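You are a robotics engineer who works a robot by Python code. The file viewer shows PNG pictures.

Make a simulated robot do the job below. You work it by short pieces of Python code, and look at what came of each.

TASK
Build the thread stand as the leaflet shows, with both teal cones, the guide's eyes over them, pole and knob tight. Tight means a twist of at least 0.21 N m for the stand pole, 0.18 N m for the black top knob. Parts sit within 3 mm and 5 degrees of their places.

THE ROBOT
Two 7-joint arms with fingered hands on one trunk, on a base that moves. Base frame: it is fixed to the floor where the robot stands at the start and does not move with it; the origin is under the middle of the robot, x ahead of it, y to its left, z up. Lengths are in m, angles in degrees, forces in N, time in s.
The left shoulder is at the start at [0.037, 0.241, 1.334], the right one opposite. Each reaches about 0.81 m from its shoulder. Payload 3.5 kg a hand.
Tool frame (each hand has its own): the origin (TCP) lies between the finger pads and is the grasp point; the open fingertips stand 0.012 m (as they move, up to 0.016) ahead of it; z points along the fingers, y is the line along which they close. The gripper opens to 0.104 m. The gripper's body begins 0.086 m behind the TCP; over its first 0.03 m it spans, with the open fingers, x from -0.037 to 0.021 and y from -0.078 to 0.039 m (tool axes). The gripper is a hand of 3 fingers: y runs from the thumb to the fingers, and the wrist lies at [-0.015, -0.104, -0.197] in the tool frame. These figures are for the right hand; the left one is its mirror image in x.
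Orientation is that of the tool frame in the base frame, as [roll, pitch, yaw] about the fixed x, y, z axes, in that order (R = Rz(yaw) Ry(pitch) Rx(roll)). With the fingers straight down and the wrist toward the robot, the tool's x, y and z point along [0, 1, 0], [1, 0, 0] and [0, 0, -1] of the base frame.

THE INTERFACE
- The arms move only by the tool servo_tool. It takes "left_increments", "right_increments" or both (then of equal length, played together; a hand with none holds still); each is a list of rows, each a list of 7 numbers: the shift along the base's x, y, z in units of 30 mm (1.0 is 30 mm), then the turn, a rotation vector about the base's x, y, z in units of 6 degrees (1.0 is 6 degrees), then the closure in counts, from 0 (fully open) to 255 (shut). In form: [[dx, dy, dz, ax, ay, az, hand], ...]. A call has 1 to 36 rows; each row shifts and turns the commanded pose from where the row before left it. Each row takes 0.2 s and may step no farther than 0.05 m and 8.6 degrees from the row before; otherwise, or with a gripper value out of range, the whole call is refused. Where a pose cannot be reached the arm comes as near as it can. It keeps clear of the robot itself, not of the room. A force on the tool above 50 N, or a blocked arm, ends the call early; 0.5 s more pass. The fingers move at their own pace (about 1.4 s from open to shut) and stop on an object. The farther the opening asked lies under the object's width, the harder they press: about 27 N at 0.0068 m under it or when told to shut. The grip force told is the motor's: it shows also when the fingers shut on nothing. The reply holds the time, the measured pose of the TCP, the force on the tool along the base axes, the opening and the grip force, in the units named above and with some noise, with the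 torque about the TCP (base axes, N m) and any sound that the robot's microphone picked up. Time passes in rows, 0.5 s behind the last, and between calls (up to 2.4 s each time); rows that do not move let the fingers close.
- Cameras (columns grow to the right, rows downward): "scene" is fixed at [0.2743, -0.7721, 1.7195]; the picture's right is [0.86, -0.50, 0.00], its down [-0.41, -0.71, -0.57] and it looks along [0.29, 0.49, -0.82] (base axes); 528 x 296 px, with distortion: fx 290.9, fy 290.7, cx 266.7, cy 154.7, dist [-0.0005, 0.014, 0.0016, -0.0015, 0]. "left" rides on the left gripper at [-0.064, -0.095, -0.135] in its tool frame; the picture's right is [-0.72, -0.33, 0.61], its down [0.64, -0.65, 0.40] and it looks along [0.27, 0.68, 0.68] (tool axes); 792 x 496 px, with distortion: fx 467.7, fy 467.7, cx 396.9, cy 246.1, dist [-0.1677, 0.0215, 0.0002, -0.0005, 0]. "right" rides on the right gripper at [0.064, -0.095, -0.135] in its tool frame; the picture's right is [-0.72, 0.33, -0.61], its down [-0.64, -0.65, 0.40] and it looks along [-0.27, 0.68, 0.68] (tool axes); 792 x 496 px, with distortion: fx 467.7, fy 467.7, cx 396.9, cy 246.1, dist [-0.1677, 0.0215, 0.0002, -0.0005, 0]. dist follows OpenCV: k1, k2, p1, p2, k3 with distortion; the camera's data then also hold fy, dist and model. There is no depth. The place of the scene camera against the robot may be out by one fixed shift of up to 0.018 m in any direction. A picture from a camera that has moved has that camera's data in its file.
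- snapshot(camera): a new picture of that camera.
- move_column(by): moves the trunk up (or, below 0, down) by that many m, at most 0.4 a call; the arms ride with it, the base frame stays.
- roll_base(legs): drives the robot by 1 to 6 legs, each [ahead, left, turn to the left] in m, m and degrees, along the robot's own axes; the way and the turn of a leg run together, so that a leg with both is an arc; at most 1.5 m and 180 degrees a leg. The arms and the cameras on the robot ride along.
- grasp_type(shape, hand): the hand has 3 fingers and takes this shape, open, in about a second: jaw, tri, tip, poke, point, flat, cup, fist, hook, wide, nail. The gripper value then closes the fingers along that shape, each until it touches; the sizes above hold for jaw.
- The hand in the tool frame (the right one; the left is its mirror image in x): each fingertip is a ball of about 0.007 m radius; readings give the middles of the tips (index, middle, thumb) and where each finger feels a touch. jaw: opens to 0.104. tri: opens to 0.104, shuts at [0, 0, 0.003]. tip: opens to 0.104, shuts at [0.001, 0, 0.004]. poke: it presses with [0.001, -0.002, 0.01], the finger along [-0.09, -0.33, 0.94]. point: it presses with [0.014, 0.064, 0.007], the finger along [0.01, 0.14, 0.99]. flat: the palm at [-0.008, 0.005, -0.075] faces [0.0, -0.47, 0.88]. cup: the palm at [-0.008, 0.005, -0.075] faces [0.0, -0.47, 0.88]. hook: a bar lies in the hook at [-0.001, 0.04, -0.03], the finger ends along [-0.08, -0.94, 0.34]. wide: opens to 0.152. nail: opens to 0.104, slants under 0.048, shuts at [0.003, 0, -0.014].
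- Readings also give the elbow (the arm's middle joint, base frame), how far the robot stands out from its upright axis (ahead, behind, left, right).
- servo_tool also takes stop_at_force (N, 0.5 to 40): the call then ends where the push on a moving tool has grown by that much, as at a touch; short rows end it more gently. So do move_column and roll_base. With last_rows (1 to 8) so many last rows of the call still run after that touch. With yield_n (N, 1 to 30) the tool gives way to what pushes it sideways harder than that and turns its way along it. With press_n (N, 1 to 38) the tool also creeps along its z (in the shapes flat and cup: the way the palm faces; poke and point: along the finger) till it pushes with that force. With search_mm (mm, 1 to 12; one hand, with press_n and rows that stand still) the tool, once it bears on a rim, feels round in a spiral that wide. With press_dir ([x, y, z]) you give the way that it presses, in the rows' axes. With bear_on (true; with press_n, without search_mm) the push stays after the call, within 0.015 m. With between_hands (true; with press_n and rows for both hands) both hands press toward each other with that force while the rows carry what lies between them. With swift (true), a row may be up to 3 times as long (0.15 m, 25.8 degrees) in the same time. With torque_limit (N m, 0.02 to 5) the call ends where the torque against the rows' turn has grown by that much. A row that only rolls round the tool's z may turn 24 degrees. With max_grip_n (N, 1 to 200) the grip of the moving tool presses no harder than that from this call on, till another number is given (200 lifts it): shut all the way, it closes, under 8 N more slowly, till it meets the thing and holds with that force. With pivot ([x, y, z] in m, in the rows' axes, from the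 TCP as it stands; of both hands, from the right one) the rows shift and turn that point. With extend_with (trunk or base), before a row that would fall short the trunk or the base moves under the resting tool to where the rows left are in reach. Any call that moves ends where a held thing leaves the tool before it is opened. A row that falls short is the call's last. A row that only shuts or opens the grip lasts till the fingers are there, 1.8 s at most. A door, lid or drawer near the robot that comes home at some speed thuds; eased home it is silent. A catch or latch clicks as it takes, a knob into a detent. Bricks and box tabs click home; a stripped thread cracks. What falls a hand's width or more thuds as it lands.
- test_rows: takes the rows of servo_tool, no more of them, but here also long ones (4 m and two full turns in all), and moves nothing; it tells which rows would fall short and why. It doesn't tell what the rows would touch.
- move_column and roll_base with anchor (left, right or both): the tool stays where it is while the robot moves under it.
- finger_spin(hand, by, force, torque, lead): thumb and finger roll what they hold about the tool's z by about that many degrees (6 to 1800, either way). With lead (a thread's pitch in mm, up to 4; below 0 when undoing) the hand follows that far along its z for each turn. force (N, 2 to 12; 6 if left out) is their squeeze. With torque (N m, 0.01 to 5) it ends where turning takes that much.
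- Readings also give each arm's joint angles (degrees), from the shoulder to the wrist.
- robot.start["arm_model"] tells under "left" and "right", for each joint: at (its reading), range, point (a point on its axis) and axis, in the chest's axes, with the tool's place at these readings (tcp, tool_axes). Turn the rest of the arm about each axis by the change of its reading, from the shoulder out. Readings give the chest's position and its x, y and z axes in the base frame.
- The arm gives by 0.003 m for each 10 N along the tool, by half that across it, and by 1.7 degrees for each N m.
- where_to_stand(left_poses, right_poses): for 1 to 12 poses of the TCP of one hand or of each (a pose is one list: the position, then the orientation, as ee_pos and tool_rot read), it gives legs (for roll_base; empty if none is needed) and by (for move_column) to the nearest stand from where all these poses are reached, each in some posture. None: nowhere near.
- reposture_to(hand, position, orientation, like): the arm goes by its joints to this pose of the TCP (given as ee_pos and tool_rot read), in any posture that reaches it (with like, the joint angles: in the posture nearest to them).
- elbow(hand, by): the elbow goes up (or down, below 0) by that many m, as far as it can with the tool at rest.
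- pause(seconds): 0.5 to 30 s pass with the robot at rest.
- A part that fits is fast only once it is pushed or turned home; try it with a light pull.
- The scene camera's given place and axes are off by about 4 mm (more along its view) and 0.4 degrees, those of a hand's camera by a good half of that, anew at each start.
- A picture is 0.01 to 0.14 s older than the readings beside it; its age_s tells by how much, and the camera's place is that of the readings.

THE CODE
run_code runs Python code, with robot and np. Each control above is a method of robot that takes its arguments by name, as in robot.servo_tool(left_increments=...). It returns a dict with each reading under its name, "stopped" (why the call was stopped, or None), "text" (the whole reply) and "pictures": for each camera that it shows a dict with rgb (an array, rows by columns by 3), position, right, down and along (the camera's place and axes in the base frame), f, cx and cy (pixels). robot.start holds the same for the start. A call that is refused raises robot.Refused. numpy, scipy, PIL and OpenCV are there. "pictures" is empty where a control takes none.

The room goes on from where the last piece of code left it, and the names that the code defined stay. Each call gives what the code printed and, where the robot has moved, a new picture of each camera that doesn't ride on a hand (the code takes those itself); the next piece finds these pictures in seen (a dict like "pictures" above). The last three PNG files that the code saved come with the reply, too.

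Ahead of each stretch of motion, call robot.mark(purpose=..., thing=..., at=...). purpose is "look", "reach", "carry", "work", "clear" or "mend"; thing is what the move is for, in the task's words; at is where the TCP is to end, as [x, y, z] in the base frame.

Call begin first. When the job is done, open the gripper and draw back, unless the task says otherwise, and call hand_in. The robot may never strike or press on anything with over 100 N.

Request:
begin()

```text
The code runs in /workdir/runs/start0.
t: 0.0
left_ee_pos: [0.5012, -0.0264, 1.21]
left_tool_rot: [180.0, 0.0, 90.0]
left_contact_force: [0.2, 0.4, -0.1]
left_ft_torque: [0.01, 0.02, -0.02]
left_finger_gap: 0.1035
left_grasp_force: 0.0
left_shape: jaw
left_fingertips: [[-0.0064, 0.0584, 0.0025], [0.0102, 0.0595, 0.0048], [-0.0007, -0.0591, 0.0021]]
left_joint angles: [71.2, -3.3, -49.1, 91.9, 23.3, -113.9, 55.4]
left_elbow: [0.3239, 0.1999, 1.2435]
right_ee_pos: [0.3432, -0.3264, 1.0717]
right_tool_rot: [-179.9, 0.1, 90.1]
right_contact_force: [-0.9, 0.1, 0.8]
right_ft_torque: [0.02, 0.02, 0.01]
right_finger_gap: 0.1034
right_grasp_force: 0.2
right_shape: jaw
right_fingertips: [[0.0059, 0.0572, 0.003], [-0.011, 0.0586, 0.0041], [-0.0004, -0.059, 0.002]]
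right_joint angles: [-8.1, 49.1, 12.4, 143.8, 41.0, -89.6, 31.7]
right_elbow: [0.0234, -0.4731, 1.1389]
trunk travel left (down, up): [-0.429, 0.325]
robot x, y, heading: [0.0022, 0.0031, 0.1]
stands out: [0.578, 0.24, 0.302, 0.55]
chest position: [0.0179, 0.0001, 1.3357]
chest axes: [[0.9989, 0.0, -0.0475], [0.0, 1.0, 0.0], [0.0475, 0.0, 0.9989]]
at 0 s; pictures: scene
```

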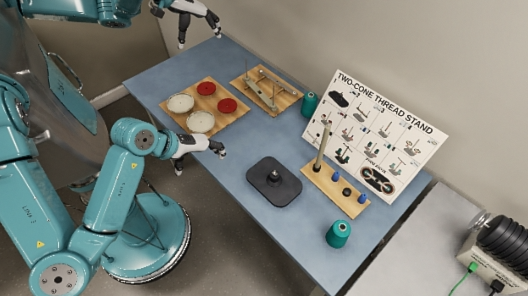

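```python
from PIL import Image
import cv2, json
print(robot.start.keys())
def save(p,name,scale=1):
    im=Image.fromarray(np.asarray(p['rgb']).astype(np.uint8))
    if scale!=1: im=im.resize((int(im.width*scale),int(im.height*scale)),Image.LANCZOS)
    im.save(name)
P={}
for c in ['scene','left','right']:
    r=robot.snapshot(camera=c)
    p=r['pictures'][c]; P[c]=p
    print(c,{k:v for k,v in p.items() if k!='rgb'})
    save(p,c+'0.png',3 if c=='scene' else 1.5)
print(robot.start['arm_model'])
```

```text
dict_keys(['stopped', 'text', 't', 'left_ee_pos', 'left_tool_rot', 'left_contact_force', 'left_ft_torque', 'left_finger_gap', 'left_grasp_force', 'left_shape', 'left_fingertips', 'left_joint angles', 'left_elbow', 'right_ee_pos', 'right_tool_rot', 'right_contact_force', 'right_ft_torque', 'right_finger_gap', 'right_grasp_force', 'right_shape', 'right_fingertips', 'right_joint angles', 'right_elbow', 'trunk travel left (down, up)', 'robot x, y, heading', 'stands out', 'chest position', 'chest axes', 'pictures', 'arm_model'])
scene {'position': array([ 0.2743, -0.7721,  1.7195]), 'right': array([ 0.8633, -0.5047,  0.    ]), 'down': array([-0.4148, -0.7096, -0.5696]), 'along': array([ 0.2875,  0.4918, -0.8219]), 'f': 290.9, 'cx': 266.7, 'cy': 154.7, 'fy': 290.7, 'dist': array([-0.0005,  0.014 ,  0.0016, -0.0015,  0.    ]), 'model': 'radial', 'age_s': 0.119}
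left {'position': array([ 0.4046, -0.0894,  1.3455]), 'right': array([-0.3253, -0.7198, -0.6133]), 'down': array([-0.6535,  0.6398, -0.4043]), 'along': array([ 0.6835,  0.2693, -0.6786]), 'f': 467.7, 'cx': 396.9, 'cy': 246.1, 'fy': 467.7, 'dist': array([-0.1677,  0.0215,  0.0002, -0.0005,  0.    ]), 'model': 'radial', 'age_s': 0.108}
right {'position': array([ 0.2498, -0.2623,  1.2061]), 'right': array([ 0.3291, -0.7192,  0.612 ]), 'down': array([-0.6516, -0.6421, -0.404 ]), 'along': array([ 0.6835, -0.2658, -0.6798]), 'f': 467.7, 'cx': 396.9, 'cy': 246.1, 'fy': 467.7, 'dist': array([-0.1677,  0.0215,  0.0002, -0.0005,  0.    ]), 'model': 'radial', 'age_s': 0.106}
{'left': {'at': [71.15, -3.26, -49.12, 91.87, 23.34, -113.94, 55.42], 'range': [[-66.0, 170.0], [-23.0, 147.0], [-147.0, 147.0], [2.0, 144.0], [-164.0, 164.0], [-115.0, 115.0], [-172.0, 172.0]], 'point': [[0.02, 0.1735, 0.0], [0.02, 0.2405, 0.0], [0.1055, 0.2354, -0.0292], [0.3099, 0.2017, -0.0791], [0.3496, 0.1323, -0.0304], [0.3761, -0.0102, 0.0914], [0.4112, -0.0102, 0.0491]], 'axis': [[0.0, -1.0, 0.0], [0.3231, 0.0, 0.9464], [-0.9448, 0.0569, 0.3225], [-0.2795, -0.6534, -0.7035], [-0.1397, 0.7526, -0.6434], [-0.633, -0.5676, -0.5264], [-0.6392, -0.0003, 0.769]], 'slides': [False, False, False, False, False, False, False], 'tcp': [0.4898, -0.0252, -0.1007], 'tool_axes': [[-0.0003, 1.0, 0.0002], [0.9989, 0.0003, 0.0477], [0.0477, 0.0002, -0.9989]]}, 'right': {'at': [-8.13, 49.1, 12.43, 143.81, 41.04, -89.56, 31.73], 'range': [[-66.0, 170.0], [-23.0, 147.0], [-147.0, 147.0], [2.0, 144.0], [-164.0, 164.0], [-115.0, 115.0], [-172.0, 172.0]], 'point': [[0.02, -0.1735, 0.0], [0.02, -0.2405, 0.0], [0.0116, -0.3089, -0.0586], [0.0205, -0.4725, -0.1948], [0.1006, -0.4417, -0.1575], [0.2254, -0.342, -0.0559], [0.2605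, -0.3419, -0.0982]], 'axis': [[0.0, -1.0, 0.0], [-0.99, 0.0, 0.1413], [-0.0925, -0.7558, -0.6482], [-0.1088, -0.6394, 0.7611], [0.6591, 0.5268, 0.5368], [0.4065, -0.85, 0.3351], [0.6378, 0.0014, -0.7702]], 'slides': [False, False, False, False, False, False, False], 'tcp': [0.3387, -0.3266, -0.2481], 'tool_axes': [[-0.0016, 1.0, 0.0005], [0.9989, 0.0016, 0.0458], [0.0458, 0.0005, -0.9989]]}}
at 0 s; pictures: scene0.png, left0.png, right0.png
```

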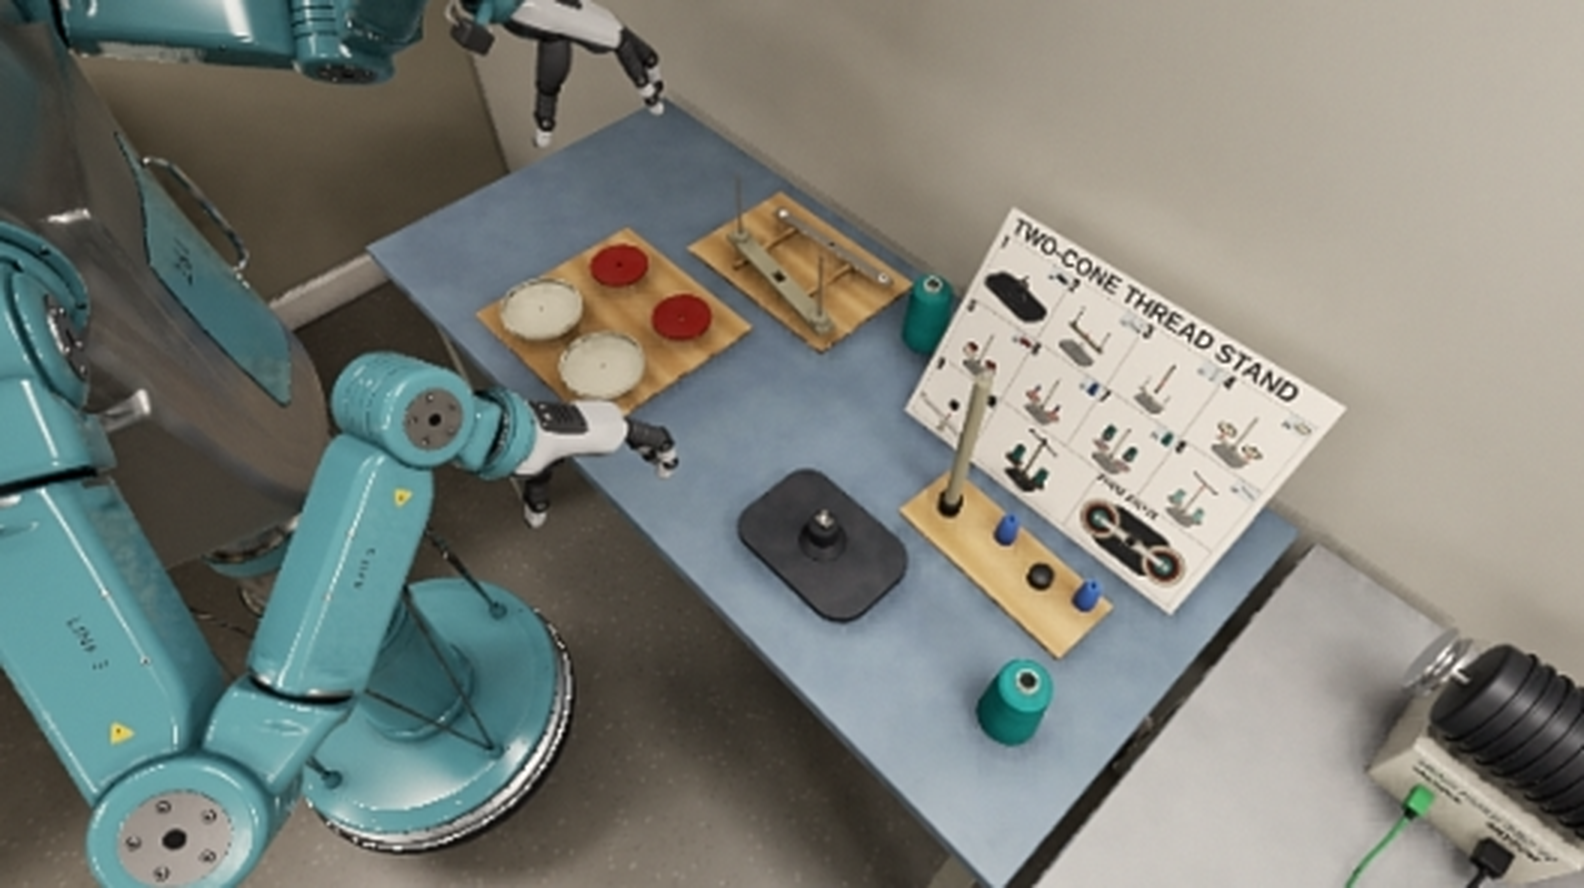

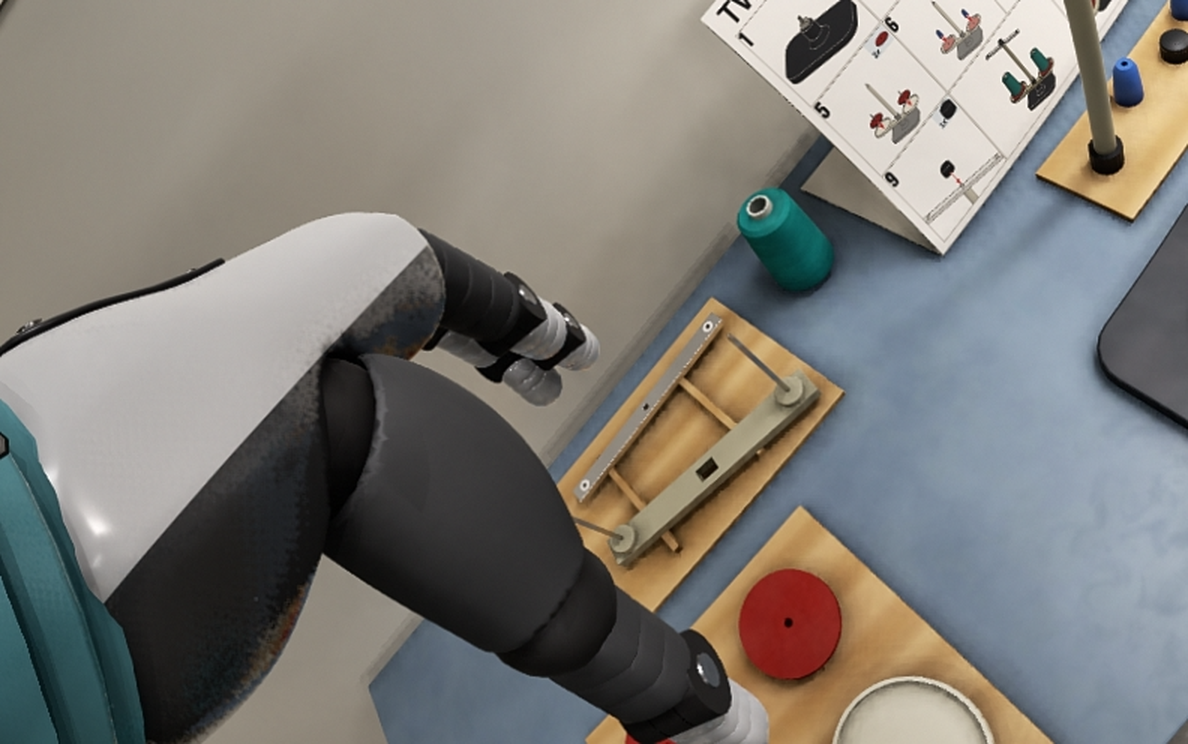

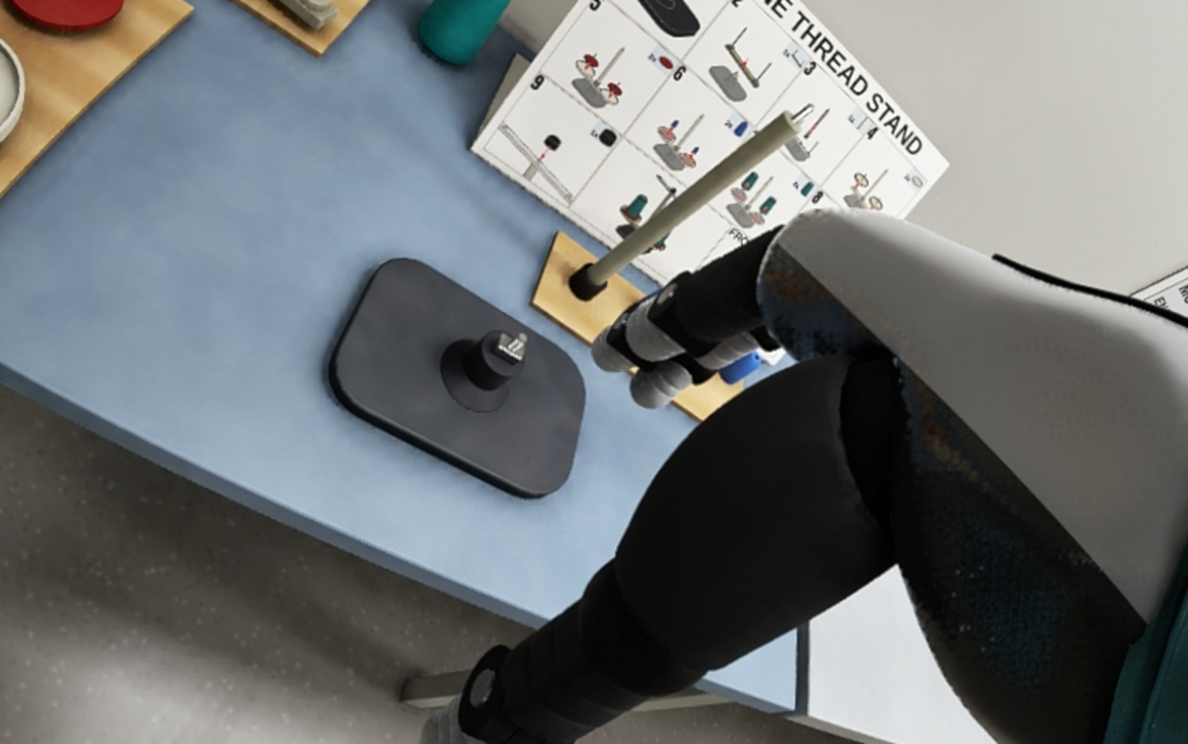

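```python
def snap(c,n=1):
    ps=[robot.snapshot(camera=c)['pictures'][c] for i in range(n)]
    p=dict(ps[-1]); p['rgb']=np.mean([np.asarray(q['rgb'],float) for q in ps],0)
    for k in ['position','right','down','along']:
        p[k]=np.mean([q[k] for q in ps],0)
    return p
def Kd(p):
    return np.array([[p['f'],0,p['cx']],[0,p.get('fy',p['f']),p['cy']],[0,0,1.]]),np.array(p['dist'],float)
def Rc(p):
    R=np.array([p['right'],p['down'],p['along']],float)
    u,s,vt=np.linalg.svd(R); return u@vt
def proj(p,X):
    X=np.atleast_2d(np.array(X,float)); K,d=Kd(p)
    Y=(X-p['position'])@Rc(p).T
    uv,_=cv2.projectPoints(Y.reshape(-1,1,3),np.zeros(3),np.zeros(3),K,d)
    return uv.reshape(-1,2)
def ray(p,uv):
    K,d=Kd(p); uv=np.array(uv,float).reshape(-1,1,2)
    n=cv2.undistortPointsIter(uv,K,d,None,None,(3,100,1e-10)).reshape(-1,2)
    v=np.c_[n,np.ones(len(n))]@Rc(p)
    return v/np.linalg.norm(v,axis=1)[:,None]
def onz(p,uv,z):
    v=ray(p,uv); t=(z-p['position'][2])/v[:,2]
    return (p['position']+v*t[:,None]).squeeze()
def tri(obs):
    A=np.zeros((3,3));b=np.zeros(3)
    for p,uv in obs:
        v=ray(p,uv)[0]; M=np.eye(3)-np.outer(v,v); A+=M; b+=M@p['position']
    X=np.linalg.solve(A,b)
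    return X,[np.round(proj(p,X)[0]-uv,1).tolist() for p,uv in obs]
from PIL import ImageDraw
def crop(p,box,s,name,pts=None,grid=0,gamma=1.0):
    a=np.clip(np.asarray(p['rgb'],float),0,255); a=255*(a/255)**gamma
    im=Image.fromarray(a.astype(np.uint8)).crop(box)
    im=im.resize((int(im.width*s),int(im.height*s)),Image.BICUBIC)
    d=ImageDraw.Draw(im)
    if grid:
        for x in range((box[0]//grid+1)*grid,box[2],grid):
            X=(x+.5-box[0])*s; d.line([(X,0),(X,8)],fill=(255,255,0)); d.text((X+2,8),str(x),fill=(255,255,0))
        for y in range((box[1]//grid+1)*grid,box[3],grid):
            Y=(y+.5-box[1])*s; d.line([(0,Y),(8,Y)],fill=(255,255,0)); d.text((10,Y-4),str(y),fill=(255,255,0))
    if pts is not None:
        for u,v in np.atleast_2d(pts):
            X=(u+.5-box[0])*s;Y=(v+.5-box[1])*s
            d.ellipse([X-1.5,Y-1.5,X+1.5,Y+1.5],fill=(255,0,255))
    if name: im.save(name)
    return im
S0=snap('scene',8);L0=snap('left',6);R0=snap('right',6)
crop(S0,(295,60,455,210),8,'a.png')
crop(R0,(305,0,645,200),4.5,'b.png')
crop(L0,(460,0,792,180),4.5,'c.png')
```

```text
at 0 s; pictures: a.png, b.png, c.png
```

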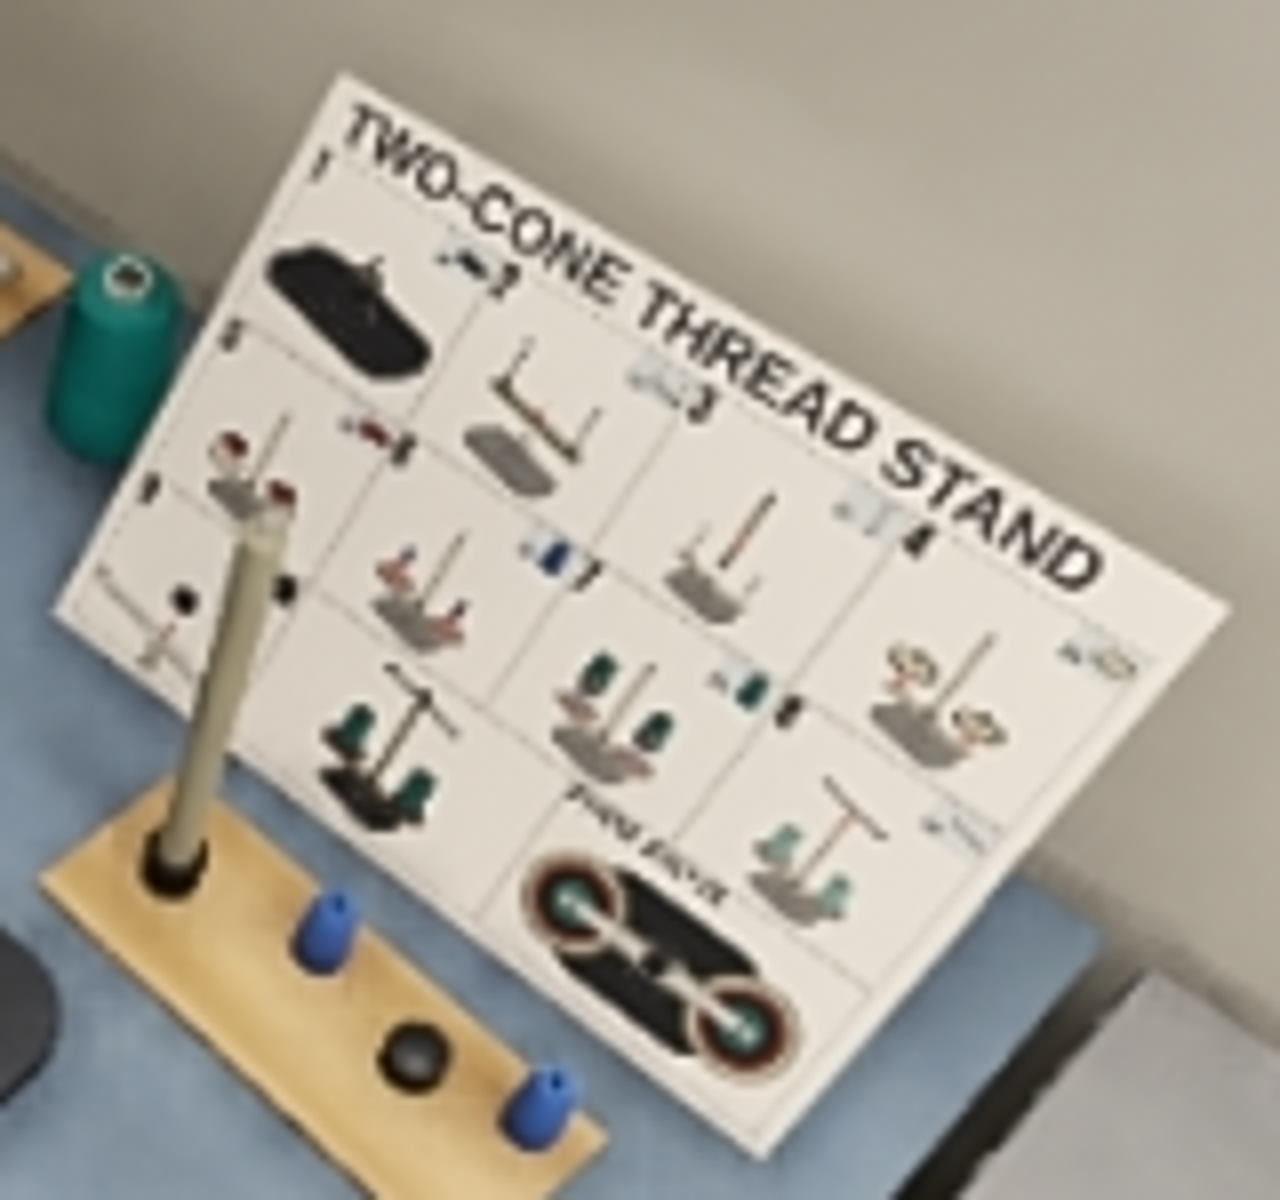

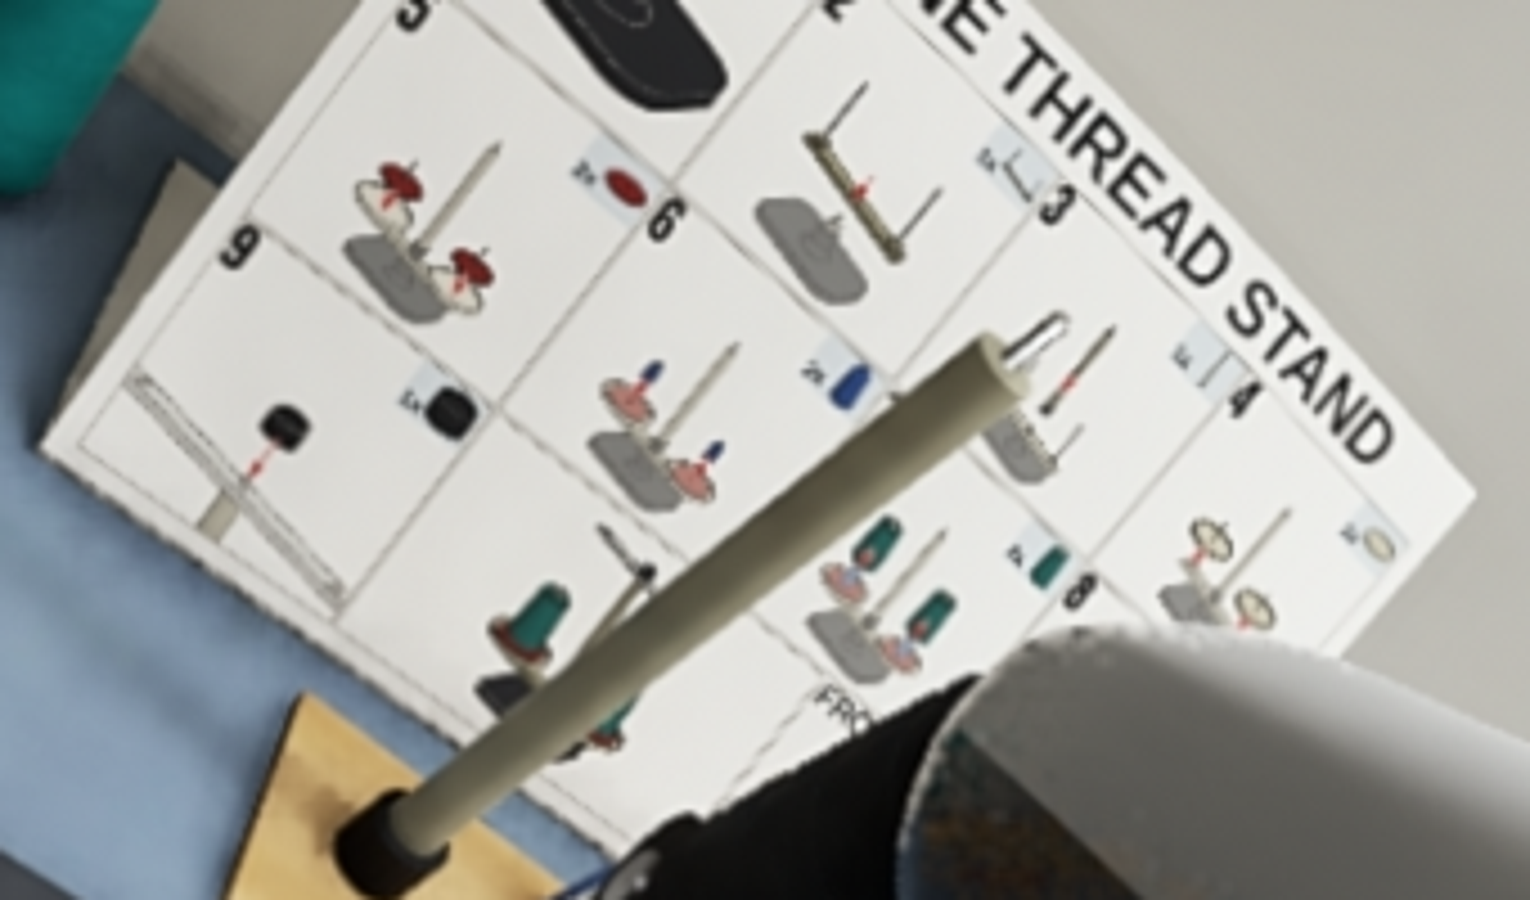

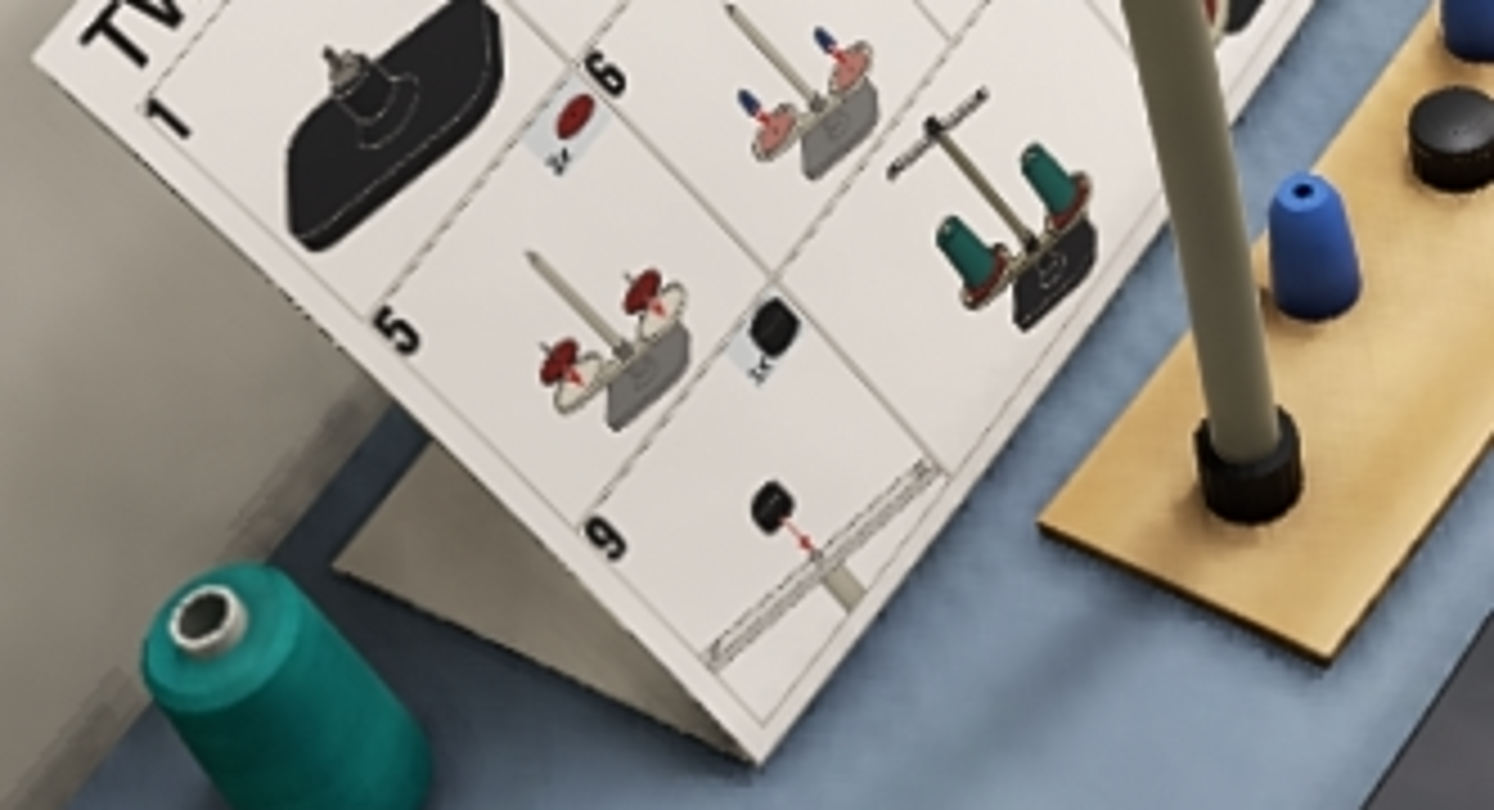

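```python
crop(L0,(360,180,580,420),6,'a.png',grid=10)
crop(R0,(205,140,445,345),6,'b.png',grid=10,gamma=0.7)
crop(S0,(150,50,325,145),9,'c.png',grid=10)
```

```text
at 0 s; pictures: a.png, b.png, c.png
```

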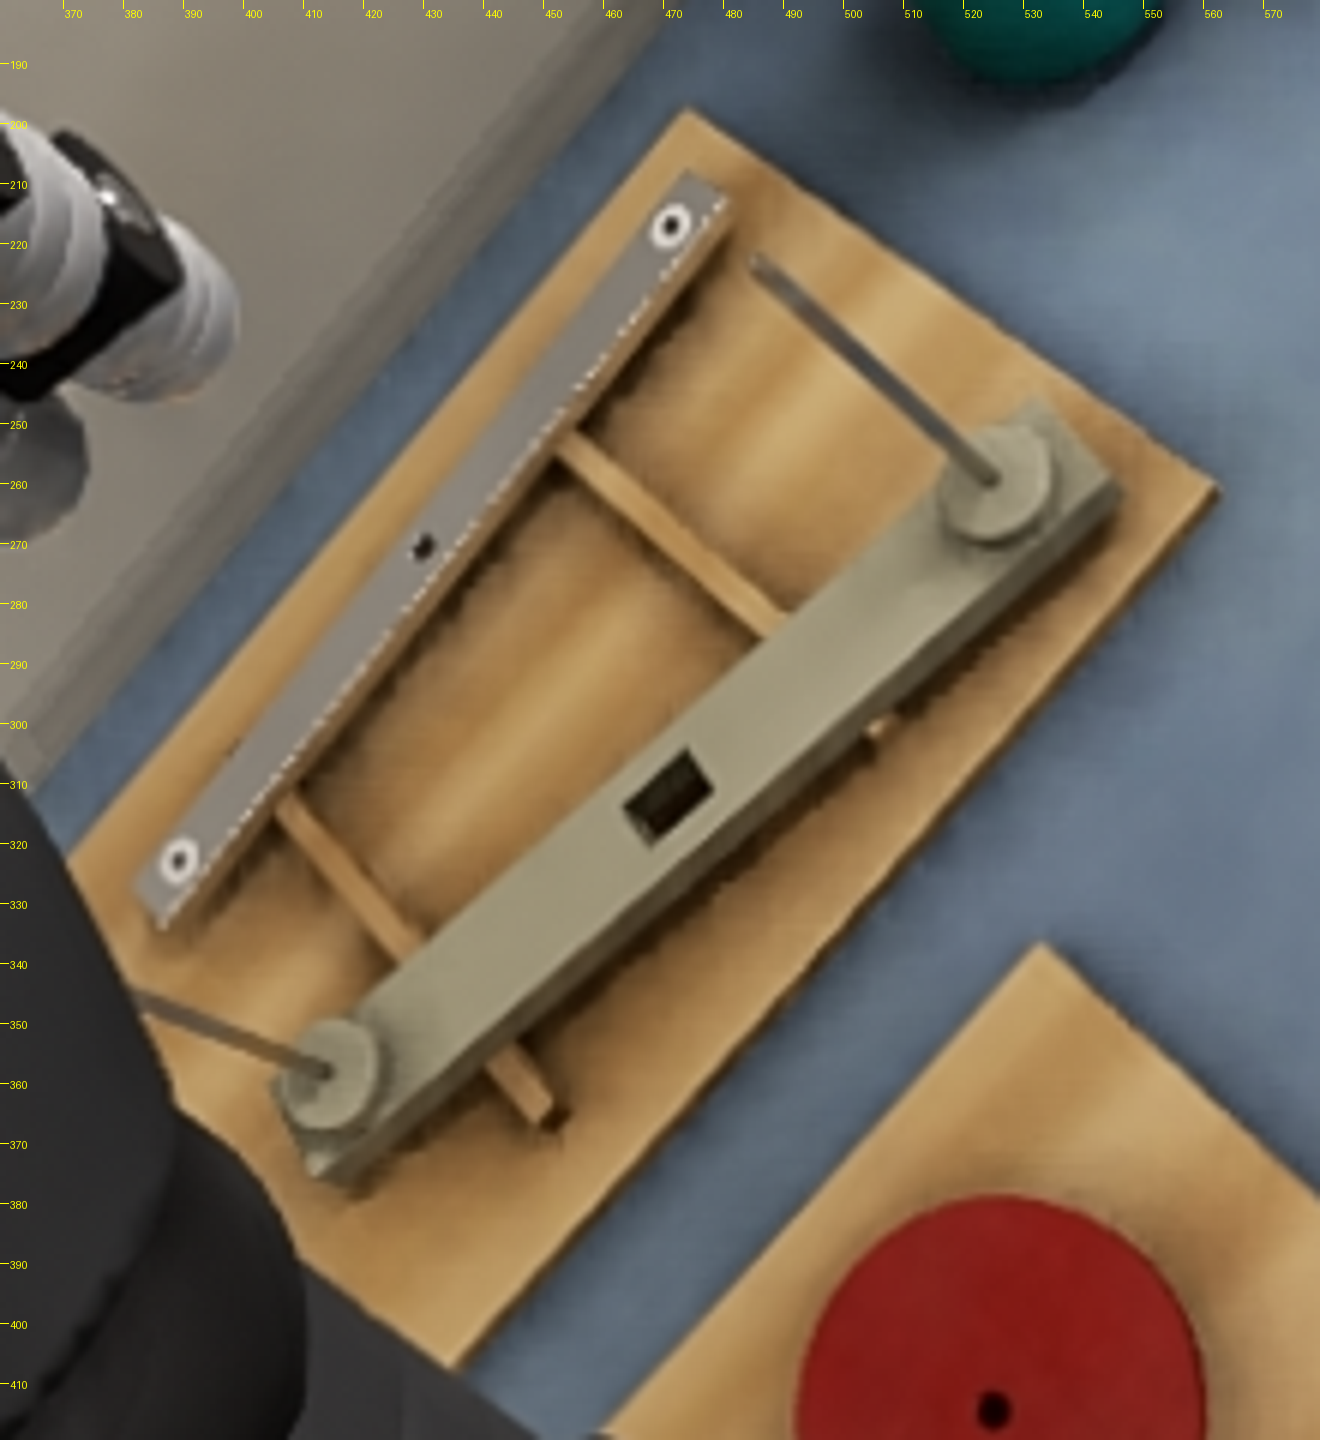

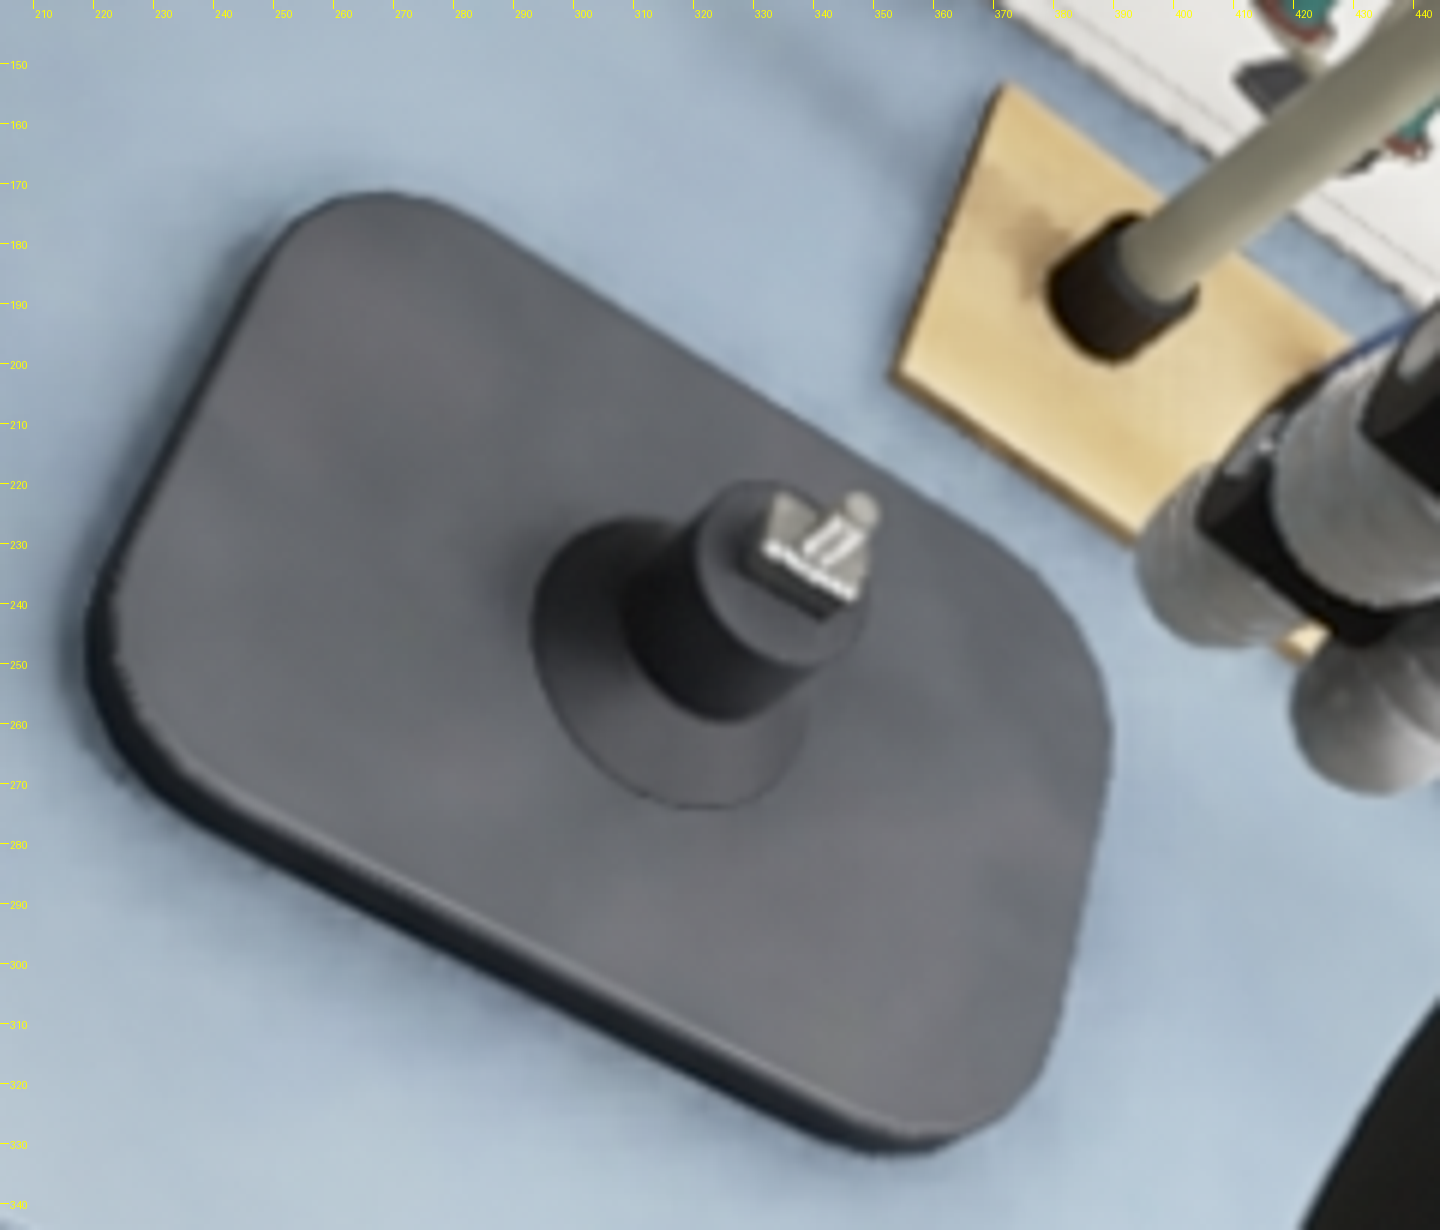

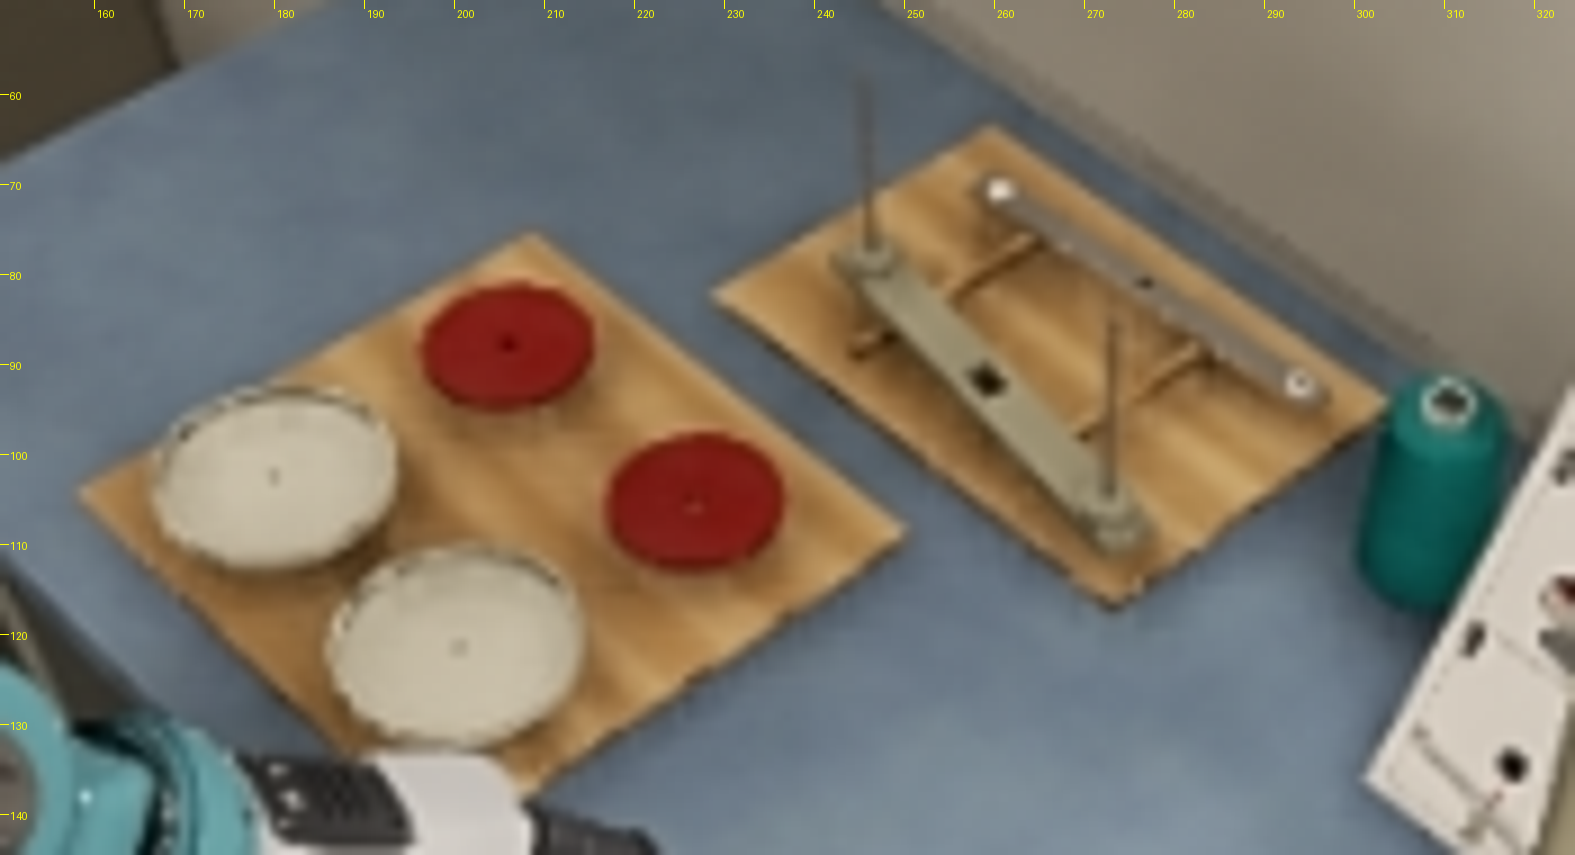

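```python
np.set_printoptions(precision=4,suppress=True,linewidth=160)
pts={'A':dict(L=(562.7,260.7),R=(213,35),S=(273.1,116.5)),
'B':dict(L=(533,336.3),R=(128.5,5.5),S=(250.4,108.5)),
'C1':dict(L=(690.2,115.9),R=(372.2,152.8)),
'C2':dict(L=(754.8,145),R=(353.3,201.2),S=(299.5,169.5)),
'LL':dict(L=(627.7,169.5),R=(313.4,98.4),S=(301,135.8)),
'UL':dict(L=(466.8,12.4),S=(337.3,68.3)),
'UR':dict(R=(632.9,109),S=(448.6,135.4)),
'slot':dict(L=(470.8,312.3),S=(259.2,91.7)),
'eye1':dict(L=(471.2,217),S=(294,92.2)),
'eye2':dict(L=(389.2,322.8),S=(260.5,70.6)),
'ghole':dict(L=(430,270.7),S=(276.8,80.8)),
'pad1':dict(L=(525,414.5),S=(226.5,105.5)),
'sptop':dict(L=(485.3,223),S=(273.3,85)),
'stud':dict(R=(348,224.3),S=(274.5,171.0)),
'cone1':dict(L=(505.5,136.8),S=(310.3,94)),
'blue1':dict(L=(749,42),S=(336.7,172.2)),
}
cam=dict(L=L0,R=R0,S=S0)
for k,d in pts.items():
    print(k,*tri([(cam[c],uv) for c,uv in d.items()]))
    if 'L' in d and 'R' in d: print('   LR',*tri([(cam[c],d[c]) for c in 'LR']))
crop(S0,(235,110,385,255),9,'a.png',grid=10)
crop(R0,(0,0,360,150),4,'b.png',grid=10)
crop(L0,(380,330,700,496),4.5,'c.png',grid=10)
```

```text
A [ 0.7191 -0.0723  0.8059] [[2.9, 3.8], [0.8, -3.2], [0.9, 0.0]]
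   LR [ 0.733  -0.0701  0.7911] [[-0.3, 1.9], [2.0, 0.1]]
B [0.6592 0.0146 0.8063] [[3.1, 4.9], [0.8, -4.2], [1.2, 0.2]]
   LR [0.6733 0.0199 0.7889] [[-0.4, 2.3], [2.5, 0.2]]
C1 [ 0.7799 -0.3289  0.7875] [[-0.2, 1.1], [1.0, 0.0]]
   LR [ 0.7799 -0.3289  0.7875] [[-0.2, 1.1], [1.0, 0.0]]
C2 [ 0.6717 -0.3416  0.799 ] [[3.6, 4.4], [1.2, -2.4], [1.0, -0.3]]
   LR [ 0.6846 -0.3474  0.7845] [[-0.5, 2.3], [2.3, 0.0]]
LL [ 0.7642 -0.2149  0.8028] [[3.6, 3.2], [0.3, -3.2], [0.9, -0.1]]
   LR [ 0.7817 -0.2172  0.786 ] [[-0.2, 1.3], [1.3, 0.1]]
UL [ 0.9058 -0.182   1.0564] [[0.1, 0.0], [0.0, -0.0]]
UR [ 1.0055 -0.582   1.0482] [[0.1, -1.0], [-0.0, 0.5]]
slot [0.7245 0.0575 0.8429] [[2.3, 2.0], [0.5, -0.7]]
eye1 [ 0.8586 -0.0126  0.8333] [[1.9, 1.3], [0.4, -0.7]]
eye2 [0.7944 0.1705 0.8477] [[1.8, 1.2], [0.3, -0.6]]
ghole [0.8268 0.0806 0.8403] [[1.5, 1.0], [0.3, -0.5]]
pad1 [0.5743 0.0653 0.8311] [[4.0, 5.6], [1.4, -1.1]]
sptop [ 0.7344 -0.0391  0.9502] [[2.2, 1.6], [0.4, -0.7]]
stud [ 0.5602 -0.3365  0.8733] [[-0.2, 1.3], [0.1, -0.4]]
cone1 [ 0.8559 -0.1218  0.9119] [[1.4, 0.9], [0.3, -0.5]]
blue1 [ 0.7604 -0.4356  0.8436] [[2.7, 2.1], [0.8, -0.9]]
at 0 s; pictures: a.png, b.png, c.png
```

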